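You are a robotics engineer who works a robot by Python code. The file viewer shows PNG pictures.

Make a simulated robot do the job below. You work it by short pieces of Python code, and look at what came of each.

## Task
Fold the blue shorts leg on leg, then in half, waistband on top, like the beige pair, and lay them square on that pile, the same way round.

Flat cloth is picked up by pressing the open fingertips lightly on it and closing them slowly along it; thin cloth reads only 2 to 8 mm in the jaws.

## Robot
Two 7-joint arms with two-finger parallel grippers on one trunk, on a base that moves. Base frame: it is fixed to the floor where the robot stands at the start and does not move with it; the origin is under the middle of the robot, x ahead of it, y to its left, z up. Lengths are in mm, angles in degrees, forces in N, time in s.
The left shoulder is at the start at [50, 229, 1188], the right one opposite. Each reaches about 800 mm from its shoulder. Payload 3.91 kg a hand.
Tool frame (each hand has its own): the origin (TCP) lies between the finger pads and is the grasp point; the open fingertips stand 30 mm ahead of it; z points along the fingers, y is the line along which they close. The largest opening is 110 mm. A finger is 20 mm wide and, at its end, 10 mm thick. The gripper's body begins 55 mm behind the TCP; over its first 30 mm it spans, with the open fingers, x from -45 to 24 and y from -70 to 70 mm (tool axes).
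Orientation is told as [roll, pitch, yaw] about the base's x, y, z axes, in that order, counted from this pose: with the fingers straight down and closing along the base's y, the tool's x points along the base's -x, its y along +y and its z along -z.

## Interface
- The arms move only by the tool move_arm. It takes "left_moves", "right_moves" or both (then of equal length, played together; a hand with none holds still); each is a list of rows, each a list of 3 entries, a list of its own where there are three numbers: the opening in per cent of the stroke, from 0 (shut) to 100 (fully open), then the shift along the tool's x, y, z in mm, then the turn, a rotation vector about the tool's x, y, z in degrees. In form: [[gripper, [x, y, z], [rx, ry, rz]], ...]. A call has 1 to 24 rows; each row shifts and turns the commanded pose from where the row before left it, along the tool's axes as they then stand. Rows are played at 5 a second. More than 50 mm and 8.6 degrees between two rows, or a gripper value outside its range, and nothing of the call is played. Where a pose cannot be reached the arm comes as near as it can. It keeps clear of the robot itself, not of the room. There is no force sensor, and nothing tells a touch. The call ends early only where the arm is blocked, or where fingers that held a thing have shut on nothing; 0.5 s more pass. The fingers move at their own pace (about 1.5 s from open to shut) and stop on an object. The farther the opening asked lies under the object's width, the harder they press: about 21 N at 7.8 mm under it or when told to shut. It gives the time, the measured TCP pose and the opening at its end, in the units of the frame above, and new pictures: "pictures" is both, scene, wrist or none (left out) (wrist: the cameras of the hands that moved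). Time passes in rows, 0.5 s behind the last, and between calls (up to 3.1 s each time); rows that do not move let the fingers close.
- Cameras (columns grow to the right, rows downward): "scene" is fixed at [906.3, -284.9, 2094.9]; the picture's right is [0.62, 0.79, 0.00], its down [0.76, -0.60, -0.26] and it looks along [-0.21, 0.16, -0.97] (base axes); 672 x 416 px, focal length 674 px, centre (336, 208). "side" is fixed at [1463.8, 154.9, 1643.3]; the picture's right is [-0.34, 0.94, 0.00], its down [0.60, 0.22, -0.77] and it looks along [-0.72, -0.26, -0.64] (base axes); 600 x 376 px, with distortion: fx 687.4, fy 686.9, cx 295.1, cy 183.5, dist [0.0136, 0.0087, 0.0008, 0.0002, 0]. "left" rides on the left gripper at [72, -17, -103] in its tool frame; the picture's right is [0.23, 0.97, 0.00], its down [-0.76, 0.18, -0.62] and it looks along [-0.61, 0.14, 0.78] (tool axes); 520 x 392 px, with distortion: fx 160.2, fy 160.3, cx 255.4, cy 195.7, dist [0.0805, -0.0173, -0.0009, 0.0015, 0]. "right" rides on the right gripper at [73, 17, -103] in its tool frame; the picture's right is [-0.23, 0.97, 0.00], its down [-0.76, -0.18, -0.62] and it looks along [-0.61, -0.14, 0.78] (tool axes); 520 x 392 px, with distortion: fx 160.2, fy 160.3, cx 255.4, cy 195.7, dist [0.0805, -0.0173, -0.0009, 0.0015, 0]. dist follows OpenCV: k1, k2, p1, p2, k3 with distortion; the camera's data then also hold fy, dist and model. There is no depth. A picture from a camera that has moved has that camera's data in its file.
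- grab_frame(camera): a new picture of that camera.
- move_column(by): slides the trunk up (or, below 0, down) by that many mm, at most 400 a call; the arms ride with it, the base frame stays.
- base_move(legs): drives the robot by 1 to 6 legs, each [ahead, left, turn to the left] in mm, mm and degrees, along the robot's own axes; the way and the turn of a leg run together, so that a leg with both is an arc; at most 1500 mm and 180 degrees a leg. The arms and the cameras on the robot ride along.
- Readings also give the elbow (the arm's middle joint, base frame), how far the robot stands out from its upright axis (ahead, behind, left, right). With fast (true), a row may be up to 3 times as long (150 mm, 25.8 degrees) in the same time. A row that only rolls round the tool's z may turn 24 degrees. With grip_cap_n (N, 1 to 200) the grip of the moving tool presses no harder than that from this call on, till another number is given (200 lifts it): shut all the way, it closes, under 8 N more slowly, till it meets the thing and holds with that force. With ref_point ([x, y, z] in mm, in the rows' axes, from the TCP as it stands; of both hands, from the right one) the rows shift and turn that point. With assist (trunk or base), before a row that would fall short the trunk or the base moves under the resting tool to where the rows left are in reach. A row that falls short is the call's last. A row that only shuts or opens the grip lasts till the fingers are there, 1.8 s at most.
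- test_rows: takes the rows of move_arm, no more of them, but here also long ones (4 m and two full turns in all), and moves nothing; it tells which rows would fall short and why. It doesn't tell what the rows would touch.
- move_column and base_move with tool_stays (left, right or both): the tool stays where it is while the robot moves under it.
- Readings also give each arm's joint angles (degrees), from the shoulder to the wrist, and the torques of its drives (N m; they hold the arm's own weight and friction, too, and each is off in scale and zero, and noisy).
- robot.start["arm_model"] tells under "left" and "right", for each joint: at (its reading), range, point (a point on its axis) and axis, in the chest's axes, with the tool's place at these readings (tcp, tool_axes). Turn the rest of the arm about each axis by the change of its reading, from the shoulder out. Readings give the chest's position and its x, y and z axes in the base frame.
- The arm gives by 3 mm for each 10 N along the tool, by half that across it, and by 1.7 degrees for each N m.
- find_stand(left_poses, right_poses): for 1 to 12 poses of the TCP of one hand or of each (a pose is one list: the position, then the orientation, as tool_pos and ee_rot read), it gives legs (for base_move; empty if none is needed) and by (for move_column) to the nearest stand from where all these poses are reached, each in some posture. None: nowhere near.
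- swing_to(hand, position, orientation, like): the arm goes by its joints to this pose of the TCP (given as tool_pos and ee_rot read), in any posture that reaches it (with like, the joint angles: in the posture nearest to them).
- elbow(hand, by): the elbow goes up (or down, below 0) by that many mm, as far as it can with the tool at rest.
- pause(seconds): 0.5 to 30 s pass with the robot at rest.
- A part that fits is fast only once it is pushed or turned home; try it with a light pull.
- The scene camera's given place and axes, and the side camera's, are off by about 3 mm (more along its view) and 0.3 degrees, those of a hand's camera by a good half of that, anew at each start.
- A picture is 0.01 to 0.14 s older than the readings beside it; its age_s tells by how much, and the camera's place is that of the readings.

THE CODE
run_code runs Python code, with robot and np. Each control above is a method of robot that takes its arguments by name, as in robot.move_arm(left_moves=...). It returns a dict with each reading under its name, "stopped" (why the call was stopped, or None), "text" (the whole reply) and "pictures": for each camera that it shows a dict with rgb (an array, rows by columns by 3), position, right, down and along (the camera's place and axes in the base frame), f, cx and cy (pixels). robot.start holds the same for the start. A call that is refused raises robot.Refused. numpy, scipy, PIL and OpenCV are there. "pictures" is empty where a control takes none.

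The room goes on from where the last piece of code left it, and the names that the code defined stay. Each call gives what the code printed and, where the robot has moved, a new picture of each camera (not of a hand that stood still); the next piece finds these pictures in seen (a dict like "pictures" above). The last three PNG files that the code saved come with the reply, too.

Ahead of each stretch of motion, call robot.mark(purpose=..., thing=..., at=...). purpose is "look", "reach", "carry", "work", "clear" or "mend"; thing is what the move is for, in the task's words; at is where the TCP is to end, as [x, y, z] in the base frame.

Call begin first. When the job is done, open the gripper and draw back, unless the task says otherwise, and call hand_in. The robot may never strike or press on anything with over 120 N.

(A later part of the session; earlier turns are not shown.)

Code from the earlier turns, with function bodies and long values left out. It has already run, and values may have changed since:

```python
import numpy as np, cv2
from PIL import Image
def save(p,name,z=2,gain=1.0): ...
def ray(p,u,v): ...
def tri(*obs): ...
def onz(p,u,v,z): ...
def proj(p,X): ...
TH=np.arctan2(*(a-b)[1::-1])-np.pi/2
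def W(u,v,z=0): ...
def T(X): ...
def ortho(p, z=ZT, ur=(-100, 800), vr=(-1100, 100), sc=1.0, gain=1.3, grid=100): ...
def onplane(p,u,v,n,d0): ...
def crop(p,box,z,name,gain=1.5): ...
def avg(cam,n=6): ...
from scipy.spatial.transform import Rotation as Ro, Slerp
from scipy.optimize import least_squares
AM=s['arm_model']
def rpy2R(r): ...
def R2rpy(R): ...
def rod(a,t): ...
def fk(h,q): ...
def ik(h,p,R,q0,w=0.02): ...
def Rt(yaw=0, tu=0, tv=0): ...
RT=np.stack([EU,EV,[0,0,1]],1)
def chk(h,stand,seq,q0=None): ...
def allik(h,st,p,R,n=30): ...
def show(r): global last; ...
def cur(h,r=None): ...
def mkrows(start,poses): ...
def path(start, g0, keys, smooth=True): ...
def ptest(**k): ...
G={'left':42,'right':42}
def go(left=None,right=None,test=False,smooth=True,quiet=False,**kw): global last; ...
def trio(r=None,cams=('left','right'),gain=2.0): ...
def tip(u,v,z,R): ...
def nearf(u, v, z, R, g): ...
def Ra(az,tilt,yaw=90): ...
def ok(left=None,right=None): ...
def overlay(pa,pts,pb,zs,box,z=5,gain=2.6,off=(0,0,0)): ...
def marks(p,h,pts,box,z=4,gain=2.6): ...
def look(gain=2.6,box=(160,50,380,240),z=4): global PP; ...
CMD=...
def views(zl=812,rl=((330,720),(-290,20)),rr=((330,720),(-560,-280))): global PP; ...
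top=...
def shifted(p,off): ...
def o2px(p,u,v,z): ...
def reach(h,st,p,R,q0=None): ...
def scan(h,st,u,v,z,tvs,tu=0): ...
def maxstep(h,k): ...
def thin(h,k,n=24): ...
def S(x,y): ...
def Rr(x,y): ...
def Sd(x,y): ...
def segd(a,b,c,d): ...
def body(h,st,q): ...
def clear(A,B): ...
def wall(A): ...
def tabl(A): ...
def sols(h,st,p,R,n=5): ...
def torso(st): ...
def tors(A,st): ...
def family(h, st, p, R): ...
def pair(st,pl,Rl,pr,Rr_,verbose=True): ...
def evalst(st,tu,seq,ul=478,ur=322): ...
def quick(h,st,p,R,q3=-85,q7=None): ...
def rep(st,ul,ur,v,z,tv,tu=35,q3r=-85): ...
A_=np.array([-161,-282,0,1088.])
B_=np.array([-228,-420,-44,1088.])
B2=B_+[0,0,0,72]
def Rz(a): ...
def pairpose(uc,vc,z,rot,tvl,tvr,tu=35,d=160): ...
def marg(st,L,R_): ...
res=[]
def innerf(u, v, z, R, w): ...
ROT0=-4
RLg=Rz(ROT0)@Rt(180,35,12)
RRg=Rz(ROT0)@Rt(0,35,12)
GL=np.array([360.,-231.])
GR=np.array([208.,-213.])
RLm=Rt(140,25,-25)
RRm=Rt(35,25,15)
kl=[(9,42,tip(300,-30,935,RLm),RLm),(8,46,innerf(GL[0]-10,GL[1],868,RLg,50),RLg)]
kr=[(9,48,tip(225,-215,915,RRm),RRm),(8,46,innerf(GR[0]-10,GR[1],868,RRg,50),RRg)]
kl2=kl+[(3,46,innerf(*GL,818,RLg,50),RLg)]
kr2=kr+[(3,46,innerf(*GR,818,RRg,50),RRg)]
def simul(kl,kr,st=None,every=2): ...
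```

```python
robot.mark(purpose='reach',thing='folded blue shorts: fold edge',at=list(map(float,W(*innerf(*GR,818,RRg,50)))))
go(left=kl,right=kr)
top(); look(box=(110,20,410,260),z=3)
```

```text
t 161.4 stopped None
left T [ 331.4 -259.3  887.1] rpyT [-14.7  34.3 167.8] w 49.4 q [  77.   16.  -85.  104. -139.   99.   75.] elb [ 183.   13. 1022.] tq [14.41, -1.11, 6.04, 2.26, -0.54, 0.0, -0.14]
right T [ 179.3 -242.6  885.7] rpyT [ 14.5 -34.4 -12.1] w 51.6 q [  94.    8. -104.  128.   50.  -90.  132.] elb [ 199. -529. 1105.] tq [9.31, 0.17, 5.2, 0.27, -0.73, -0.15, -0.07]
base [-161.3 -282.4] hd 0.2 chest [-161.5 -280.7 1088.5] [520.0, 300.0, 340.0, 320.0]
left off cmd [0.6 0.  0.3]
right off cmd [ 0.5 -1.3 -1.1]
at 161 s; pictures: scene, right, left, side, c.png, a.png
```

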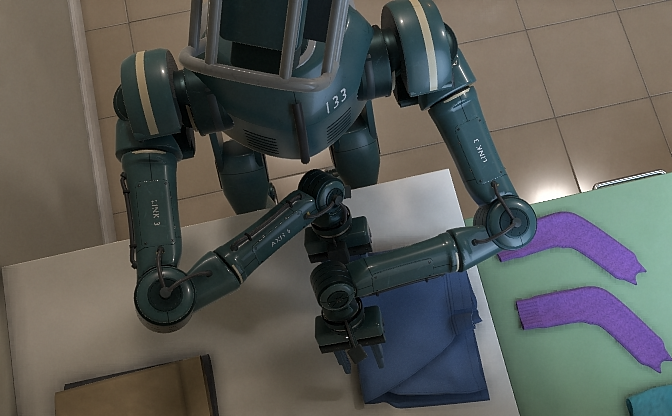

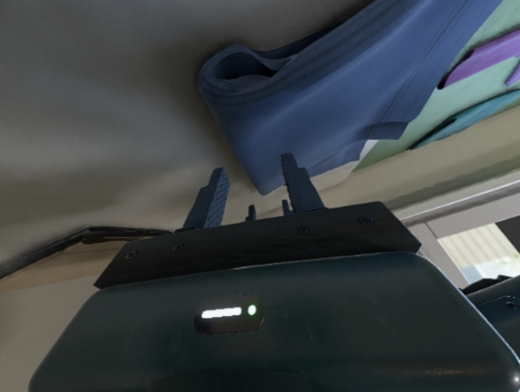

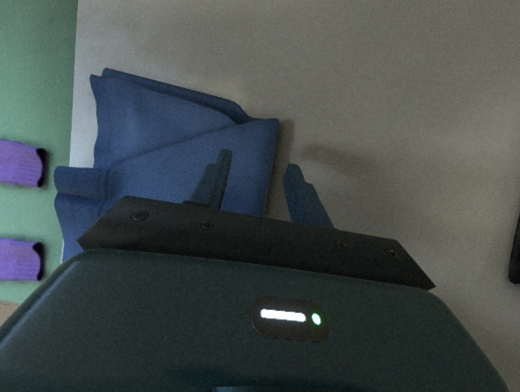

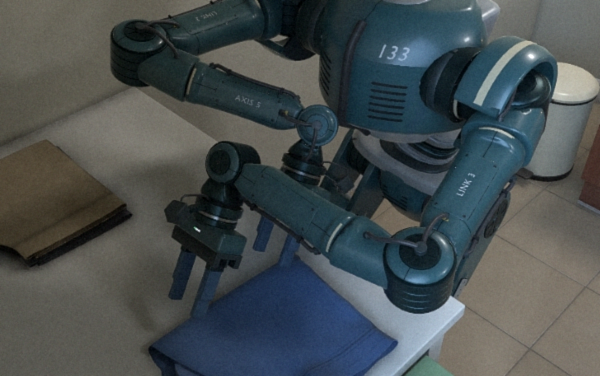

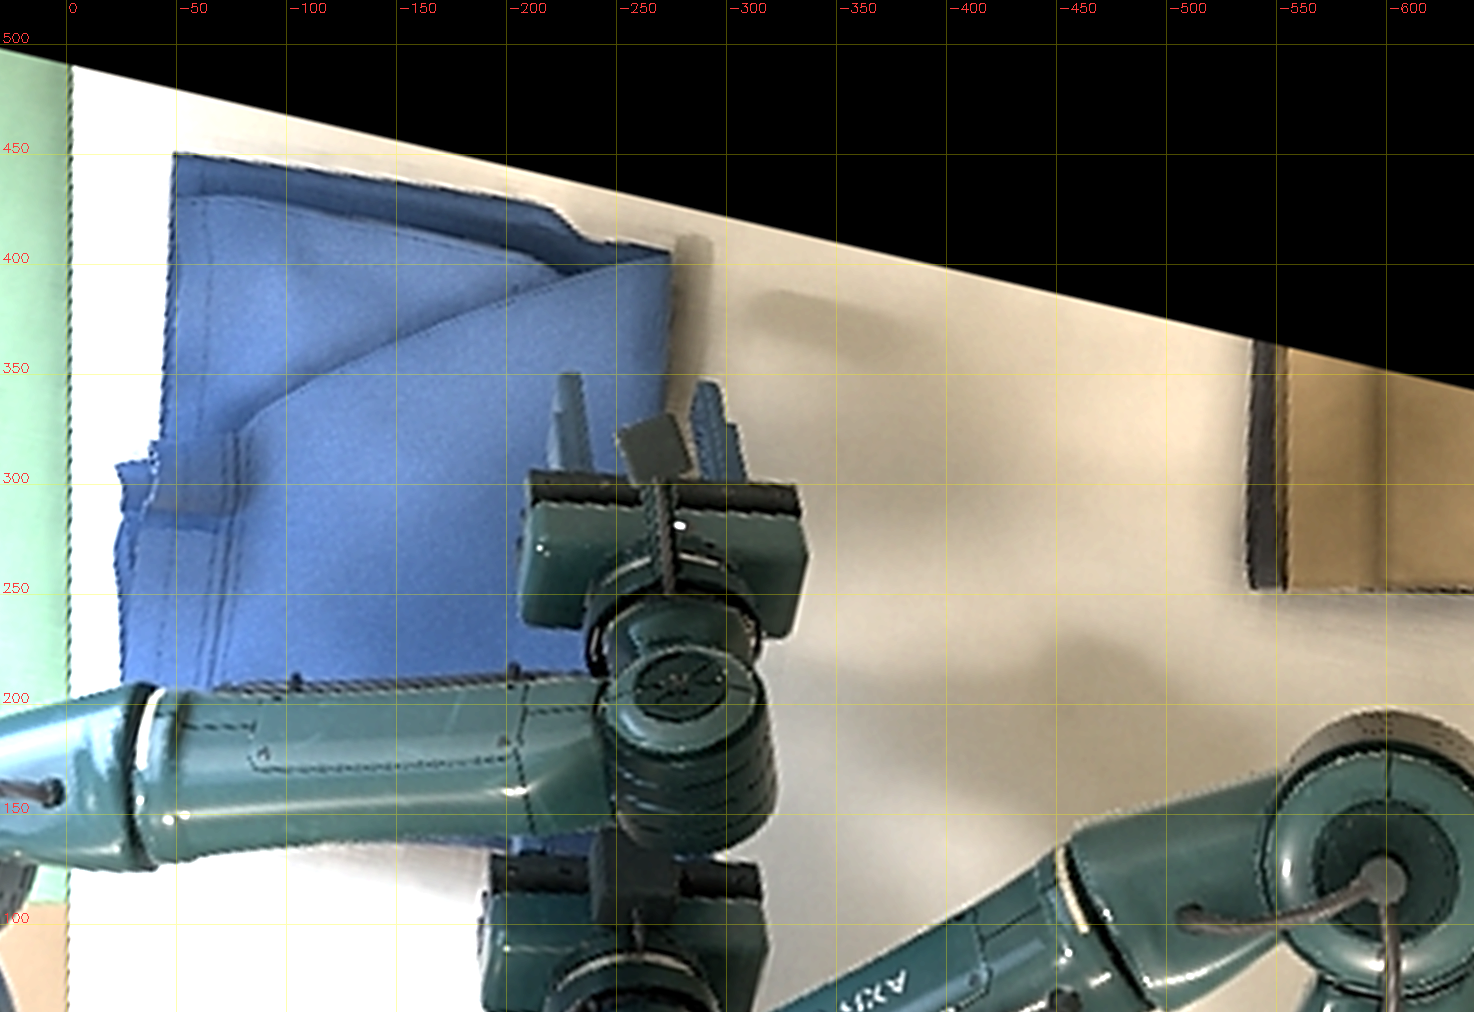

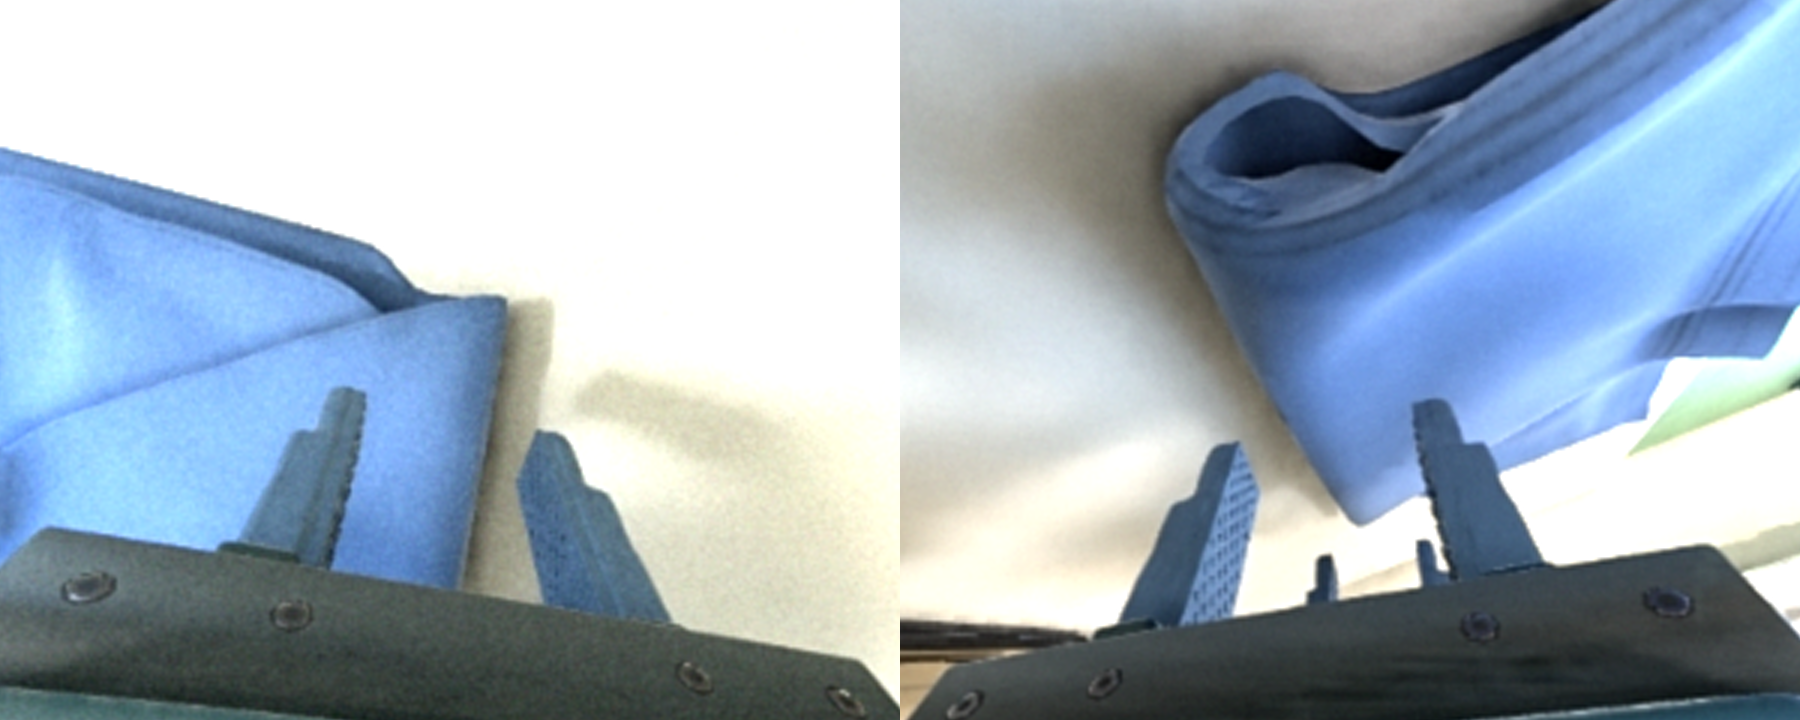

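```python
def Lc(x,y): return (110+x/3-.5,20+y/3-.5)
def Rc(x,y): return (110+(x-900)/3-.5,20+y/3-.5)
for z in (812,818,824):
    print(z,'left',[T(onz(PP['left'],*Lc(*p),z))[:2].round(1) for p in[(506,298),(492,420),(465,585)]],'right',[T(onz(PP['right'],*Rc(*p),z))[:2].round(1) for p in[(1165,180),(1200,270),(1262,378),(1355,522)]])
print('near end bottom',T(onz(PP['right'],*Rc(1278,70),804)), 'hem far corner (left cam)',T(onz(PP['left'],105,68.5,804)))
print(T(PP['right']['position']),T(PP['left']['position']))
A=ortho(PP['left'],z=816,ur=(250,470),vr=(-330,0),sc=2.5,gain=2.0,grid=50);B=ortho(PP['right'],z=816,ur=(90,310),vr=(-330,0),sc=2.5,gain=2.4,grid=50)
Image.fromarray(np.vstack([A,B])).save('a.png')
```

```text
812 left [array([ 418.1, -270.5]), array([ 369.5, -271.3]), array([ 299.7, -268.7])] right [array([ 139.7, -248. ]), array([ 163.3, -253.2]), array([ 215.5, -257.2]), array([ 423.3, -266.3])]
818 left [array([ 415.5, -270.5]), array([ 368.3, -271.2]), array([ 300.6, -268.7])] right [array([ 135.7, -247. ]), array([ 158.1, -251.9]), array([ 207.7, -255.7]), array([ 405.1, -264.3])]
824 left [array([ 412.9, -270.4]), array([ 367.1, -271.2]), array([ 301.5, -268.7])] right [array([ 131.8, -245.9]), array([ 153. , -250.5]), array([ 199.9, -254.1]), array([ 386.8, -262.3])]
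near end bottom [ 137.7 -215.7  804. ] hem far corner (left cam) [459.8 -41.2 804. ]
[  60.8 -226.5  931.3] [ 330.2 -268.9 1014.9]
at 161 s; pictures: a.png
```

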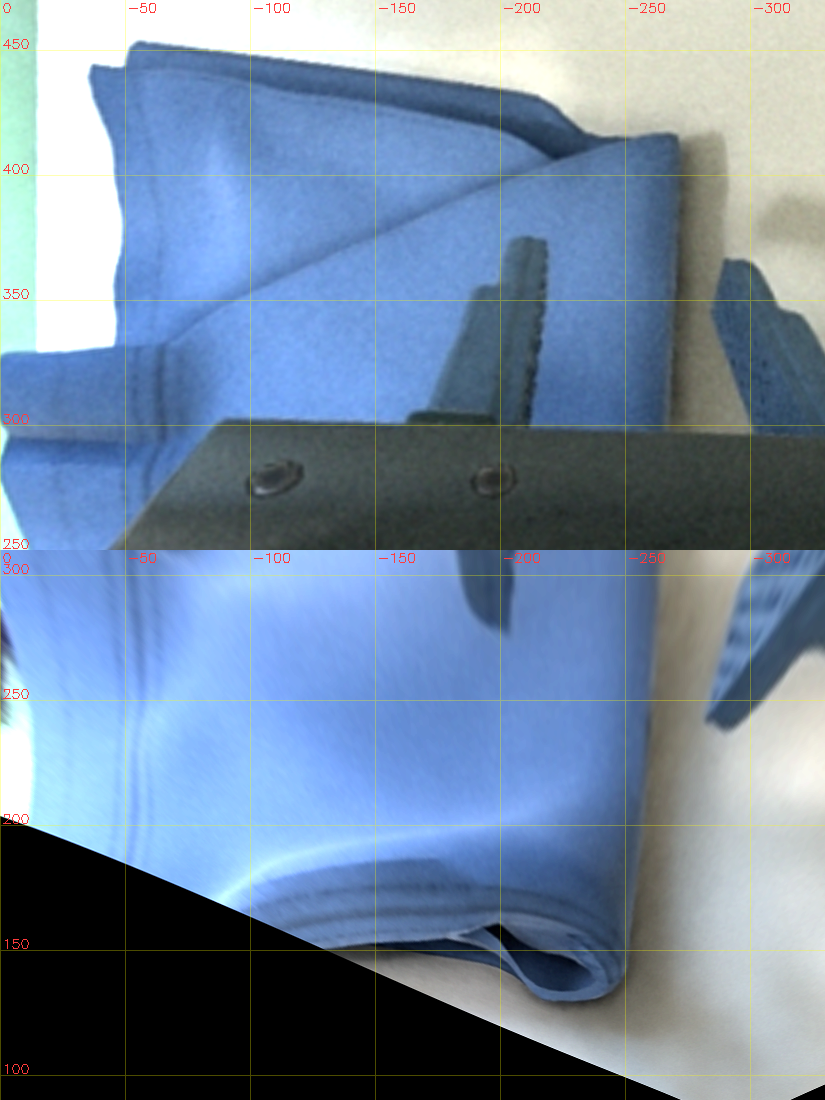

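```python
GL=np.array([362.,-234.]);GR=np.array([205.,-217.])
kl=[(4,46,innerf(*GL,818.5,RLg,50),RLg)];kr=[(4,46,innerf(*GR,819,RRg,50),RRg)]
if ok(kl,kr):
    robot.mark(purpose='reach',thing='folded blue shorts: fold edge',at=list(map(float,W(*kr[-1][2]))))
    go(left=kl,right=kr)
    look(box=(110,20,410,260),z=3);ps=avg('side',4); crop(ps,(120,200,400,376),5,'b.png',2.0)
```

```text
t 162.8 stopped None
left T [ 343.2 -261.6  837.9] rpyT [-14.4  34.3 167.8] w 49.4 q [  73.   15.  -89.   99. -144.   93.   75.] elb [178.  10. 999.] tq [13.41, -0.85, 5.87, 2.14, -0.51, -0.01, -0.09]
right T [ 186.2 -246.2  837.5] rpyT [ 14.5 -34.4 -12. ] w 51.6 q [  88.    8. -110.  125.   42.  -87.  133.] elb [ 199. -531. 1074.] tq [9.16, 0.22, 4.29, 0.41, -0.53, -0.28, -0.07]
base [-161.3 -282.4] hd 0.2 chest [-161.8 -280.8 1088.5] [540.0, 300.0, 340.0, 320.0]
left off cmd [0.4 0.7 0.6]
right off cmd [ 0.4 -0.9 -0.3]
at 163 s; pictures: scene, right, left, side, a.png, b.png
```

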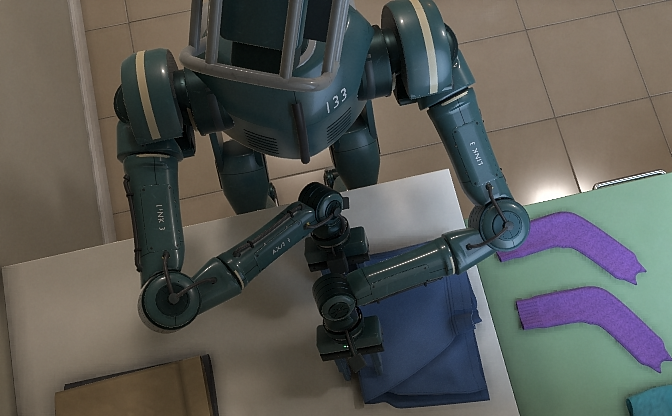

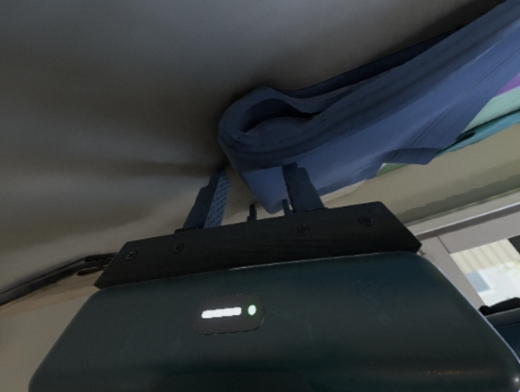

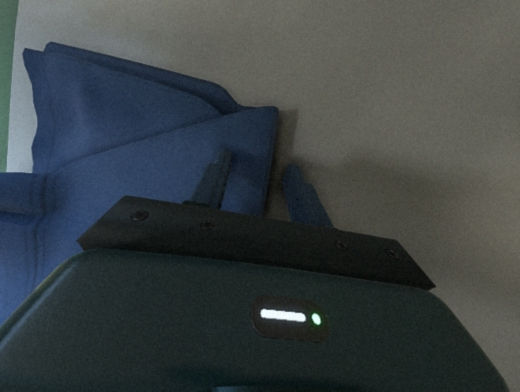

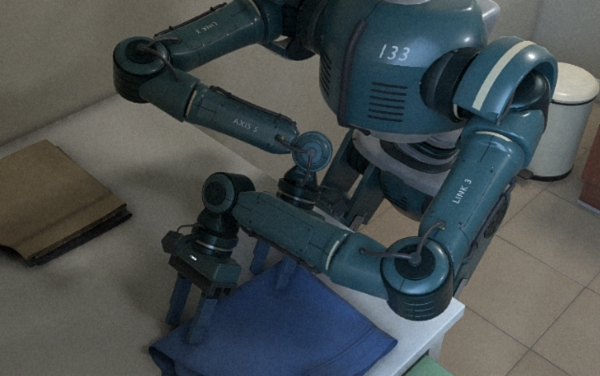

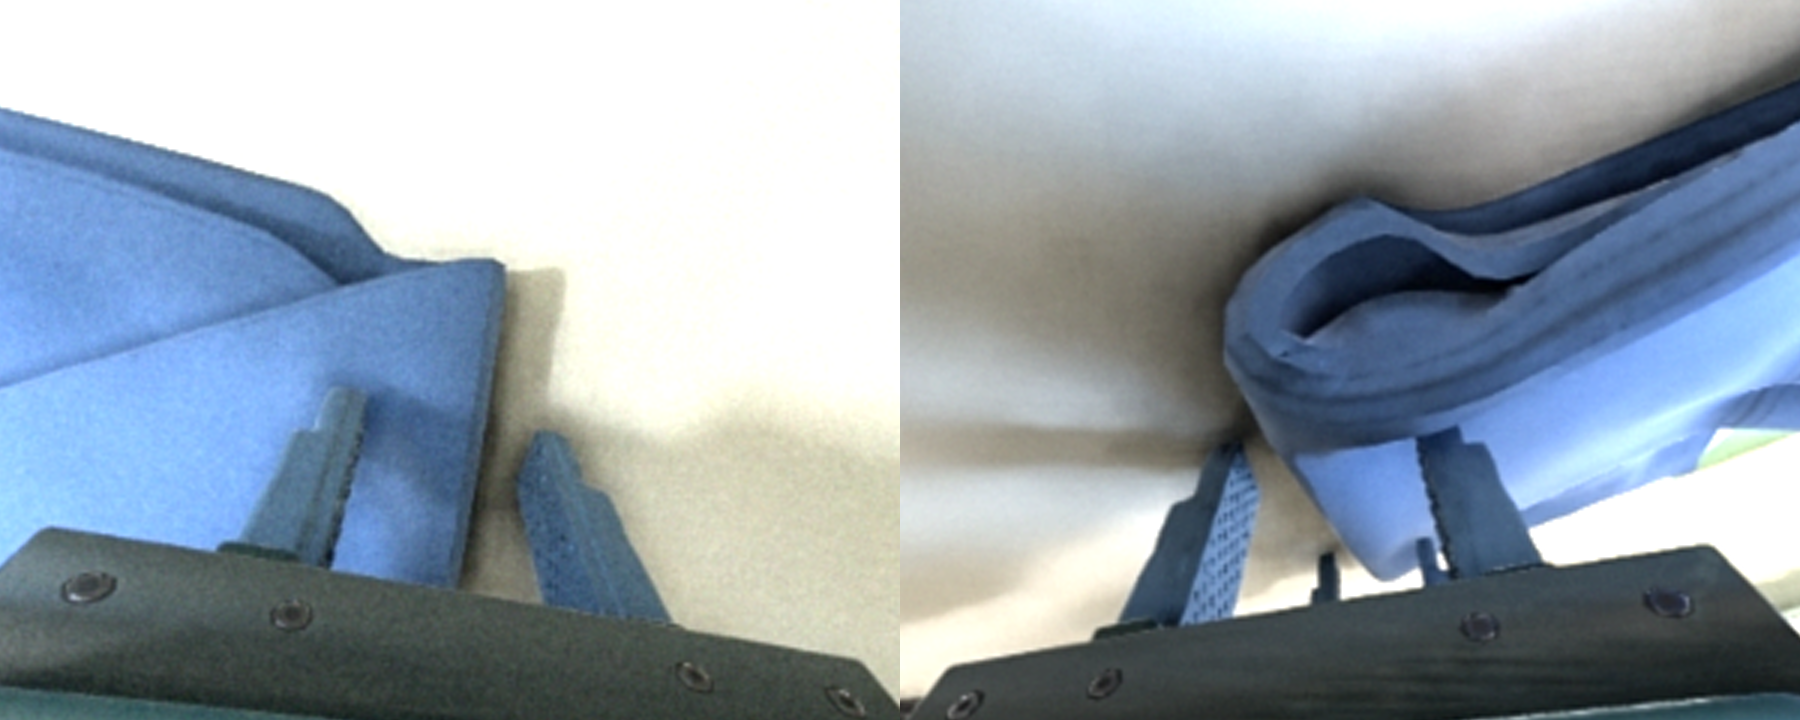

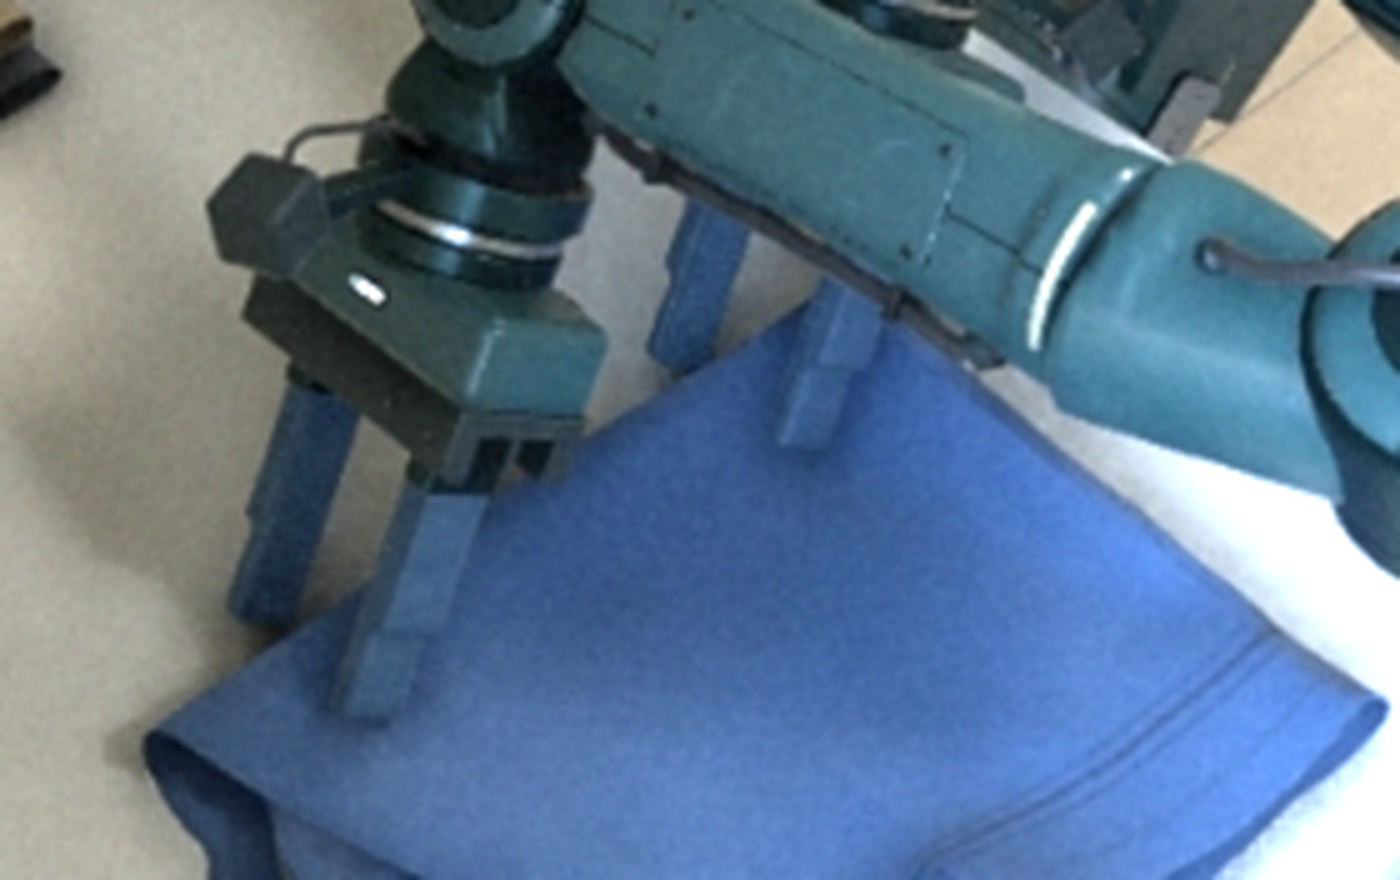

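```python
def closing(Gp,z0,z1,R):
    ws=[44,38,32,26,20,15];ks=[]
    for i,w in enumerate(ws): ks.append((1,w/1.1,innerf(*Gp,z0+(z1-z0)*min(1,(i+1)/3),R,w),R))
    ks.append((1,0,innerf(*Gp,z1,R,14),R));ks.append((2,0,innerf(*Gp,z1,R,14),R));return ks
kl=closing(GL,818.5,817,RLg);kr=closing(GR,819,817.5,RRg)
if ok(kl,kr):
    robot.mark(purpose='reach',thing='folded blue shorts: pinch the fold',at=list(map(float,W(*kr[-1][2]))))
    go(left=kl,right=kr,smooth=False)
    top();look(box=(110,20,410,260),z=3);ps=avg('side',4); crop(ps,(120,200,400,376),5,'b.png',2.0)
```

```text
t 165.5 stopped None
left T [ 344.3 -244.9  841.7] rpyT [-14.3  34.  167.9] w 10.3 q [  73.   18.  -88.  101. -143.   92.   74.] elb [ 175.   26. 1002.] tq [13.01, -0.94, 4.88, 0.9, -0.44, 0.15, -0.15]
right T [ 186.7 -229.   839.1] rpyT [ 14.5 -34.5 -12.2] w 13.2 q [  88.    4. -109.  122.   43.  -88.  133.] elb [ 199. -514. 1074.] tq [8.63, -1.03, 4.74, 1.07, -0.62, 0.22, -0.01]
base [-161.3 -282.4] hd 0.2 chest [-162.1 -280.9 1089.3] [540.0, 300.0, 360.0, 300.0]
left off cmd [ 0.3 -0.1  2.1]
right off cmd [-0.3 -1.3 -1. ]
at 167 s; pictures: scene, right, left, side, c.png, a.png, b.png
```

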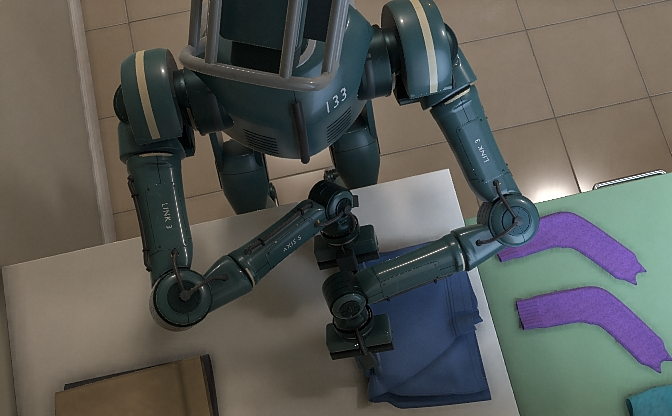

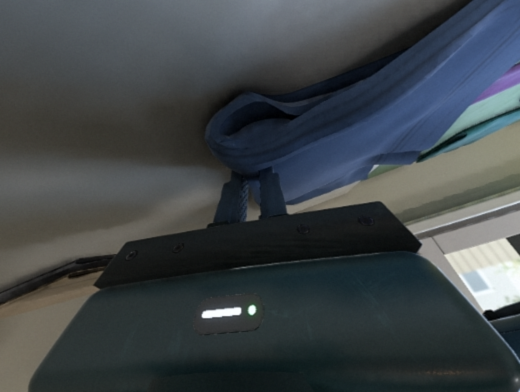

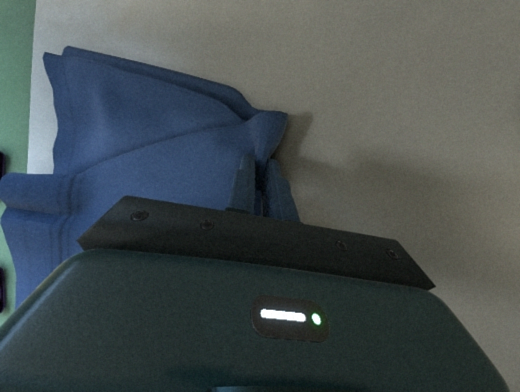

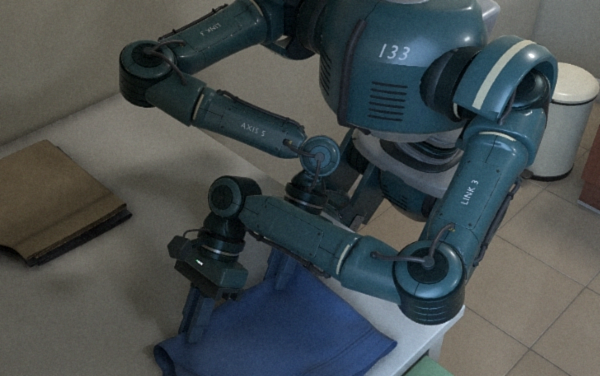

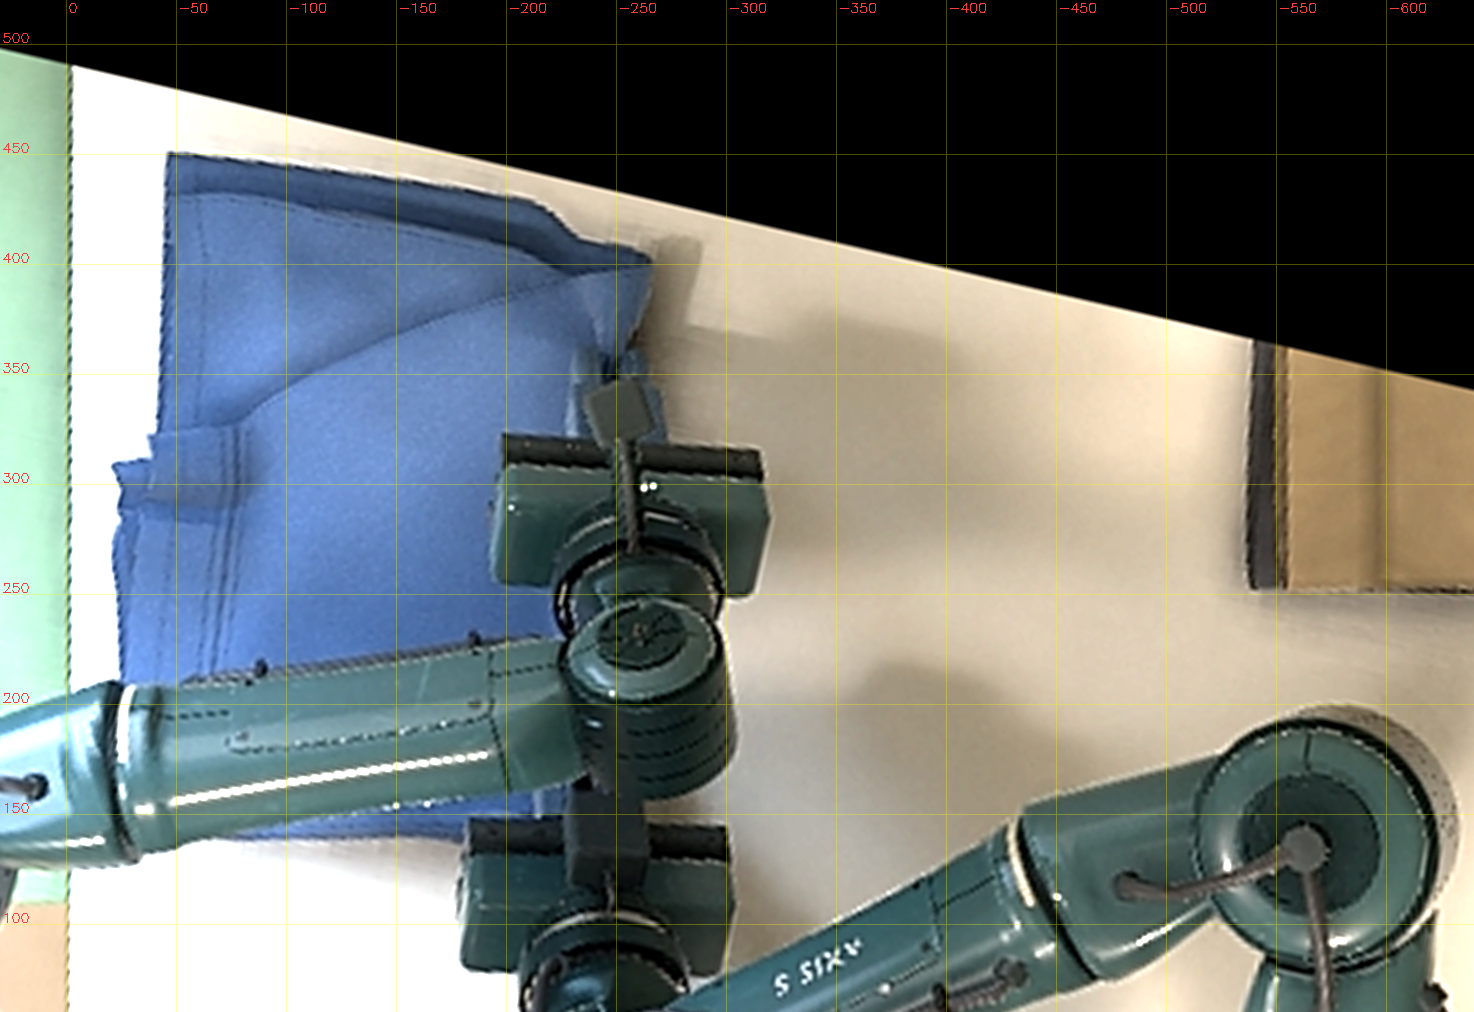

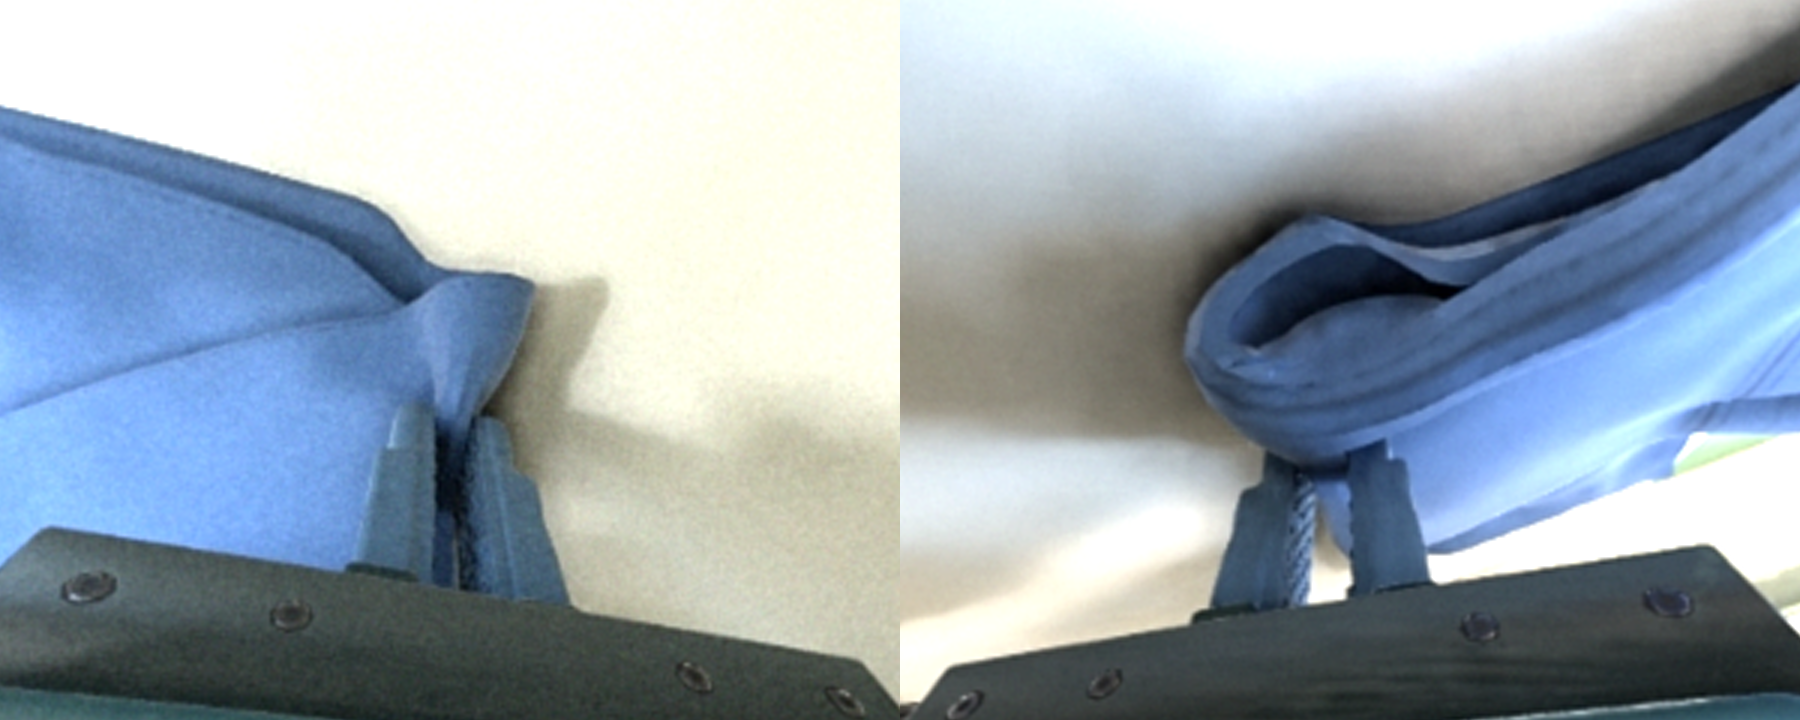

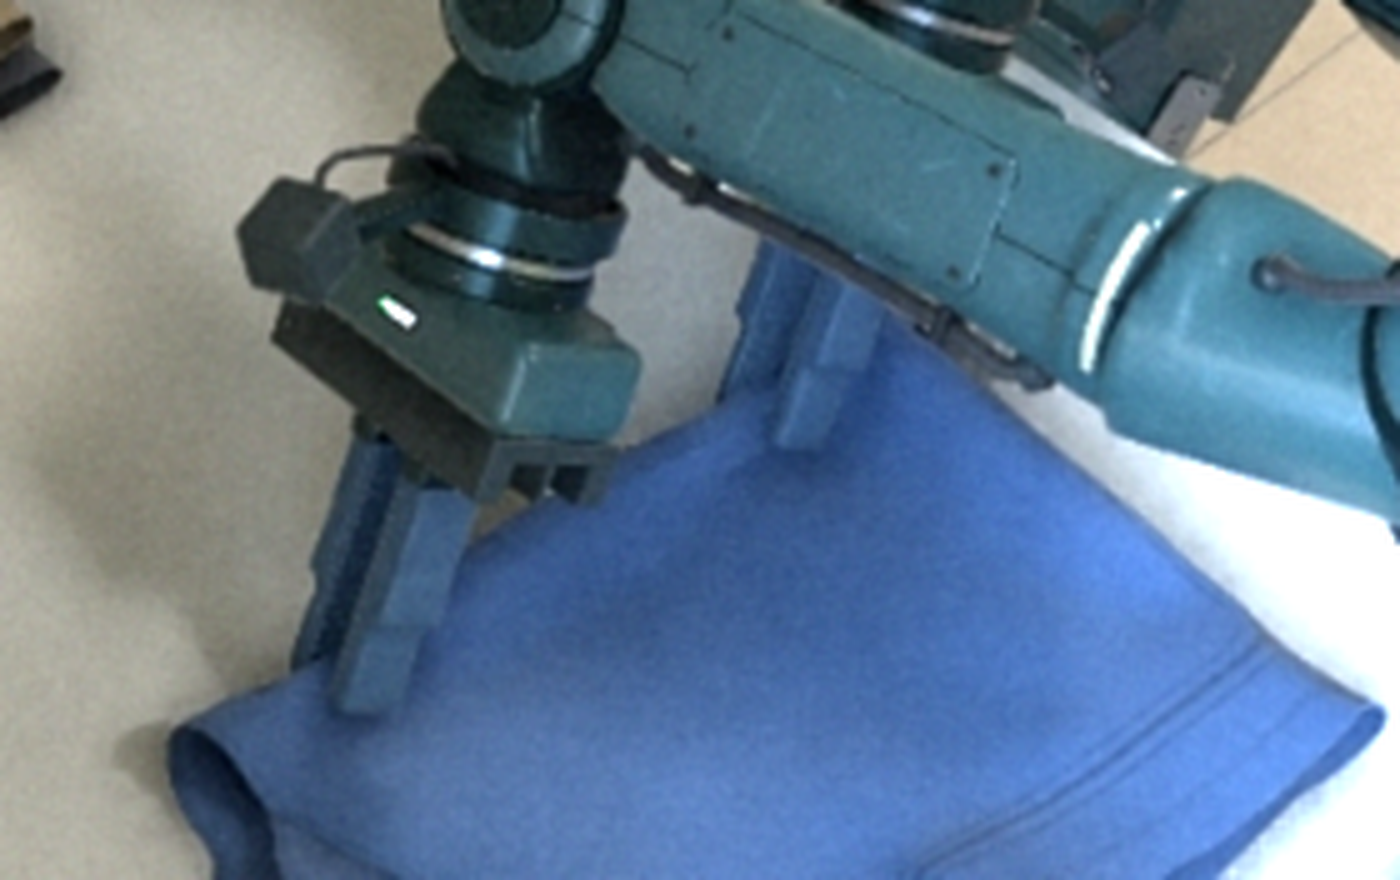

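```python
tl=CMD['left'][0]+CMD['left'][1][:,2]*30;tr=CMD['right'][0]+CMD['right'][1][:,2]*30
C0=(tl+tr)/2;OL=Rz(-ROT0)@(tl-C0);OR=Rz(-ROT0)@(tr-C0)
print(tl,tr,C0,OL)
def PR(uc,vc,z,psi,tv,tvr=None):
    Z=Rz(psi);Rl=Z@Rt(180,35,tv);Rr_=Z@Rt(0,35,tv if tvr is None else tvr);c=np.array([uc,vc,z],float)
    return (tip(*(c+Z@OL),Rl),Rl),(tip(*(c+Z@OR),Rr_),Rr_)
def keys(seq,g=0):
    kl=[];kr=[]
    for n,*a in seq:
        L,R_=PR(*a);kl.append((n,g,*L));kr.append((n,g,*R_))
    return kl,kr
def toB(uc,vc,psi,A=A_,B=B_):
    p=Rz(B[2])@Rz(-A[2])@np.array([uc-A[0],vc-A[1],0]);return p[0]+B[0],p[1]+B[1],psi+B[2]-A[2]
def toA(uc,vc,psi): return toB(uc,vc,psi,B_,A_)
print('start of laying in A',toA(410,-560,-1.5))
M0=(375,-20,1068,36,8)
print('M0 in B',toB(M0[0],M0[1],M0[3]))
kl,kr=keys([(5,290,-195,930,-4,8),(5,305,-120,1045,0,5),(7,*M0)])
print(maxstep('left',kl),maxstep('right',kr),ok(kl,kr));simul(kl,kr)
```

```text
[ 361.5 -240.8  815.5] [ 204.5 -223.8  816. ] [ 283.  -232.3  815.8] [78.9 -3.  -0.2]
start of laying in A (np.float64(395.19096448031917), np.float64(60.48446830542906), np.float64(42.5))
M0 in B (np.float64(339.5666260417744), np.float64(-603.8698588772959), np.float64(-8.0))
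(np.float64(32.39440229422361), np.float64(5.159929166180482)) (np.float64(32.41292334856577), np.float64(5.159929166180482)) True
0 err 0 0 [  75.   20.  -87.  103. -141.   94.   73.] [  91.    3. -105.  121.   48.  -89.  131.] cl 19 fo gb wall 336 tab 100 tors 31
2 err 0 0 [  78.   23.  -82.  106. -136.   96.   71.] [ 95.   1. -99. 119.  56. -92. 127.] cl 15 fo gb wall 336 tab 146 tors 38
4 err 0 0 [  82.   26.  -77.  108. -130.   97.   68.] [ 99.  -2. -92. 114.  63. -96. 122.] cl 9 fo gb wall 336 tab 192 tors 48
6 err 0 0 [  87.   30.  -72.  108. -124.  100.   65.] [104.  -6. -86. 106.  70. -98. 115.] cl -1 fo gb wall 336 tab 220 tors 62
8 err 0 0 [  91.   34.  -68.  106. -119.  102.   60.] [109. -11. -81.  96.  74. -99. 107.] cl -11 fo gb wall 336 tab 241 tors 82
10 err 0 0 [  92.   36.  -67.  103. -118.  104.   60.] [109. -12. -79.  91.  74. -96.  98.] cl -12 fo gb wall 336 tab 249 tors 94
12 err 0 0 [  94.   37.  -68.   98. -120.  108.   63.] [108. -11. -78.  87.  73. -90.  85.] cl -12 fo gb wall 336 tab 256 tors 112
14 err 0 0 [  96.   37.  -69.   91. -123.  110.   64.] [106.  -9. -77.  82.  74. -83.  70.] cl -10 fo gb wall 336 tab 262 tors 135
16 err 0 0 [  97.   36.  -71.   81. -127.  111.   65.] [103.  -9. -75.  74.  77. -77.  52.] cl -0 fo gb wall 336 tab 268 tors 159
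at 167 s; pictures: scene, side
```

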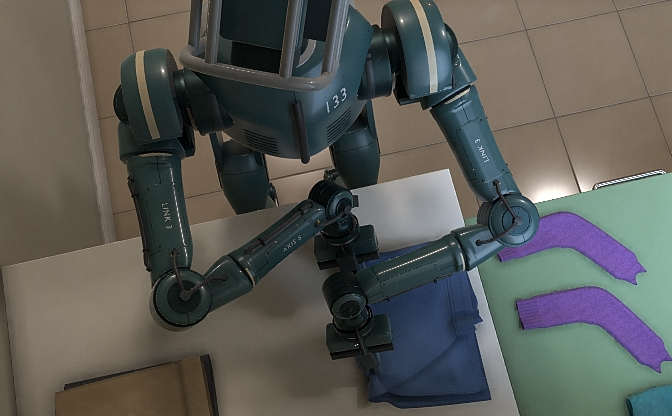

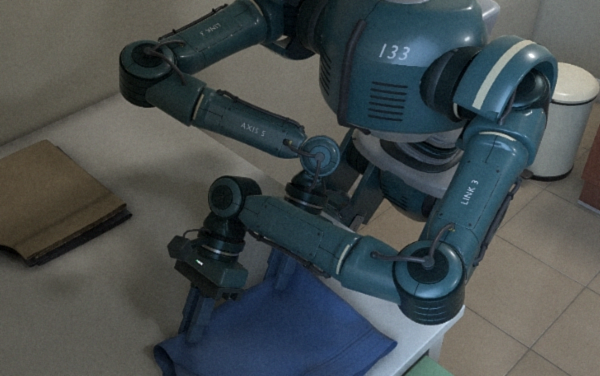

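```python
def simul(kl,kr,st=None,every=2,q=None,start=None):
    if st is None:
        b=last['robot x, y, heading'];st=(*T([b[0],b[1],0])[:2],b[2]-np.degrees(TH),last['chest position'][2])
    s=CMD if start is None else start
    pl=path(s['left'],G['left'],kl);pr=path(s['right'],G['right'],kr)
    ql,qr=(np.array(last['left_joint angles']),np.array(last['right_joint angles'])) if q is None else q
    for i,(a,b) in enumerate(zip(pl,pr)):
        el,ql,_,_=reach('left',st,a[1],a[2],ql);er,qr,_,_=reach('right',st,b[1],b[2],qr)
        if i%every==0 or i==len(pl)-1:
            A=body('left',st,ql);B=body('right',st,qr)
            print(i,'err %.0f %.0f'%(el,er),ql.round(0),qr.round(0),'cl %.0f %s %s'%clear(A,B),'wall %.0f tab %.0f tors %.0f'%(wall(B),min(tabl(A),tabl(B)),min(tors(A,st),tors(B,st))))
    return ql,qr
for M0 in [(365,-40,1065,36,-10,-3),(375,0,1065,42,-10,0)]:
    print('M0 in B',toB(M0[0],M0[1],M0[3]))
    kl,kr=keys([(5,288,-195,930,-4,-2,2),(5,300,-135,1040,2,-10,-5),(7,*M0)])
    ql,qr=simul(kl,kr,every=4)
    print('wall at B',[round(wall(body('right',A_+(B_-A_)*f,qr))) for f in(.5,.75,1)])
    ub,vb,pb=toB(M0[0],M0[1],M0[3]);L,R_=PR(ub,vb,M0[2],pb,*M0[4:])
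    k2=keys([(5,410,-590,1035,-1.5,-5,5),(5,410,-680,950,-1.5,-10,-5),(5,410,-765,860,-1.5,-20,-20)])
    simul(*k2,st=B_,every=4,q=(ql,qr),start={'left':L,'right':R_})
```

```text
M0 in B (np.float64(318.48006062920797), np.float64(-611.3100711794789), np.float64(-8.0))
0 err 0 0 [  74.   21.  -86.  104. -141.   92.   74.] [  91.    2. -105.  120.   49.  -90.  130.] cl 20 fo gb wall 336 tab 101 tors 32
4 err 0 0 [  79.   31.  -73.  111. -128.   90.   70.] [100.  -5. -92. 110.  67. -99. 119.] cl 14 fo gb wall 336 tab 183 tors 54
8 err 0 0 [  86.   38.  -63.  109. -115.   94.   67.] [ 110.  -13.  -82.   94.   76. -104.  102.] cl 5 fo gb wall 336 tab 222 tors 80
12 err 0 0 [  89.   42.  -61.  104. -117.   99.   72.] [110. -12. -80.  88.  75. -96.  81.] cl 6 fo gb wall 336 tab 235 tors 101
16 err 0 0 [  91.   43.  -63.   93. -123.  102.   77.] [106.  -9. -78.  79.  75. -83.  53.] cl 20 fo gb wall 336 tab 244 tors 144
wall at B [218, 141, 74]
0 err 0 0 [  91.   45.  -64.   89. -123.  101.   74.] [106. -13. -78.  71.  75. -80.  48.] cl 18 fo gb wall 91 tab 229 tors 148
4 err 0 1 [  91.   43.  -67.   76. -128.   97.   68.] [108. -20. -90.  50.  93. -63.  33.] cl 10 fo gb wall 130 tab 229 tors 132
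8 err 0 0 [  85.   35.  -69.   68. -132.   86.   73.] [103. -15. -98.  55.  87. -59.  31.] cl 20 fo gb wall 99 tab 213 tors 157
12 err 0 0 [  79.   25.  -70.   55. -136.   72.   78.] [  98.  -13. -108.   54.   78.  -53.   30.] cl 29 wr wr wall 83 tab 156 tors 170
14 err 0 0 [  77.   19.  -70.   46. -138.   63.   79.] [  95.  -13. -113.   52.   73.  -50.   30.] cl 28 fo wr wall 83 tab 117 tors 171
M0 in B (np.float64(353.4597934509543), np.float64(-589.4830628705229), np.float64(-2.0))
0 err 0 0 [  74.   21.  -86.  104. -141.   92.   74.] [  91.    2. -105.  120.   49.  -90.  130.] cl 20 fo gb wall 336 tab 101 tors 32
4 err 0 0 [  79.   31.  -73.  111. -128.   90.   70.] [100.  -5. -92. 110.  67. -99. 119.] cl 14 fo gb wall 336 tab 183 tors 54
8 err 0 0 [  86.   38.  -63.  109. -115.   94.   67.] [ 110.  -12.  -82.   95.   76. -104.  102.] cl 5 fo gb wall 336 tab 222 tors 79
12 err 0 0 [  89.   43.  -61.  104. -117.  100.   73.] [110. -12. -79.  86.  74. -94.  78.] cl 4 fo gb wall 336 tab 235 tors 106
16 err 0 0 [  91.   46.  -63.   90. -124.  102.   77.] [104. -13. -77.  69.  76. -78.  43.] cl 20 fo gb wall 336 tab 244 tors 151
wall at B [239, 160, 92]
0 err 0 0 [  92.   46.  -64.   86. -125.  101.   74.] [104. -16. -76.  63.  77. -77.  39.] cl 16 fo gb wall 104 tab 229 tors 148
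4 err 0 1 [  91.   43.  -67.   76. -128.   97.   67.] [108. -20. -90.  50.  93. -63.  33.] cl 10 fo gb wall 130 tab 229 tors 132
8 err 0 0 [  85.   35.  -69.   68. -132.   86.   73.] [103. -15. -98.  55.  87. -59.  31.] cl 20 fo gb wall 98 tab 212 tors 157
12 err 0 0 [  79.   25.  -70.   55. -136.   72.   78.] [  98.  -13. -108.   54.   78.  -53.   30.] cl 29 wr wr wall 83 tab 156 tors 170
14 err 0 0 [  77.   19.  -70.   46. -138.   63.   79.] [  95.  -13. -113.   52.   73.  -50.   30.] cl 28 fo wr wall 83 tab 117 tors 171
at 167 s; pictures: none, as the robot has not moved
```

```python
def ev2(st,seq):
    out=[]
    for a in seq:
        L,R_=PR(*a)
        el,ql=quick('left',st,*L,q3=-70)
        if el>1.5: return None
        er,qr=quick('right',st,*R_,q3=-88)
        if er>1.5: return None
        B=body('right',st,qr);A=body('left',st,ql)
        out.append((wall(B),ql[3],qr[1],qr[3],clear(A,B)[0]))
    return np.min(out,0)
seq=[(410,-535,1035,-1.5,-10,15),(410,-770,860,-1.5,-22,-22),(410,-790,855,-1.5,-25,-25),(410,-660,970,-1.5,-10,0)]
best=[]
for hd in (-38,-42,-46,-50):
    for u0 in (-185,-205,-225,-245):
        for v0 in (-370,-390,-410,-430):
            r=ev2((u0,v0,hd,1088),seq)
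            if r is not None: best.append((round(min(r[0]/3,r[1]-15,(r[2]+23)*2)),r.round(0).tolist(),(u0,v0,hd)))
best.sort(reverse=True)
for b in best[:10]: print(b)
```

```text
(23, [78.0, 38.0, -11.0, 61.0, 26.0], (-185, -370, -46))
(20, [63.0, 48.0, -13.0, 63.0, 27.0], (-185, -390, -46))
(16, [47.0, 40.0, -14.0, 63.0, 23.0], (-205, -410, -42))
(15, [48.0, 56.0, -15.0, 65.0, 27.0], (-185, -410, -46))
(15, [45.0, 38.0, -8.0, 69.0, 25.0], (-185, -390, -42))
(13, [82.0, 48.0, -17.0, 55.0, 27.0], (-185, -370, -50))
(13, [82.0, 28.0, -15.0, 53.0, 24.0], (-205, -370, -46))
(12, [82.0, 41.0, -17.0, 55.0, 24.0], (-205, -390, -46))
(12, [61.0, 27.0, -12.0, 62.0, 23.0], (-205, -390, -42))
(11, [34.0, 49.0, -16.0, 63.0, 23.0], (-205, -430, -42))
at 167 s; pictures: none, as the robot has not moved
```

```python
crop(ps,(330,60,600,330),4,'b.png',2.4)
pc=avg('scene',3);crop(pc,(180,60,440,260),5,'c.png',2.0)
def onu(p,x,y,u):
    o,d=ray(p,x,y);oT=T(o);dT=RT.T@d;return oT+dT*(u-oT[0])/dT[0]
print('hip plate',onu(ps,497,222,-161),onu(ps,490,200,-161),onu(ps,500,245,-161))
```

```text
hip plate [-161.   -51.7  833.6] [-161.   -73.4  870.3] [-161.   -36.1  789.2]
at 167 s; pictures: b.png, c.png
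```

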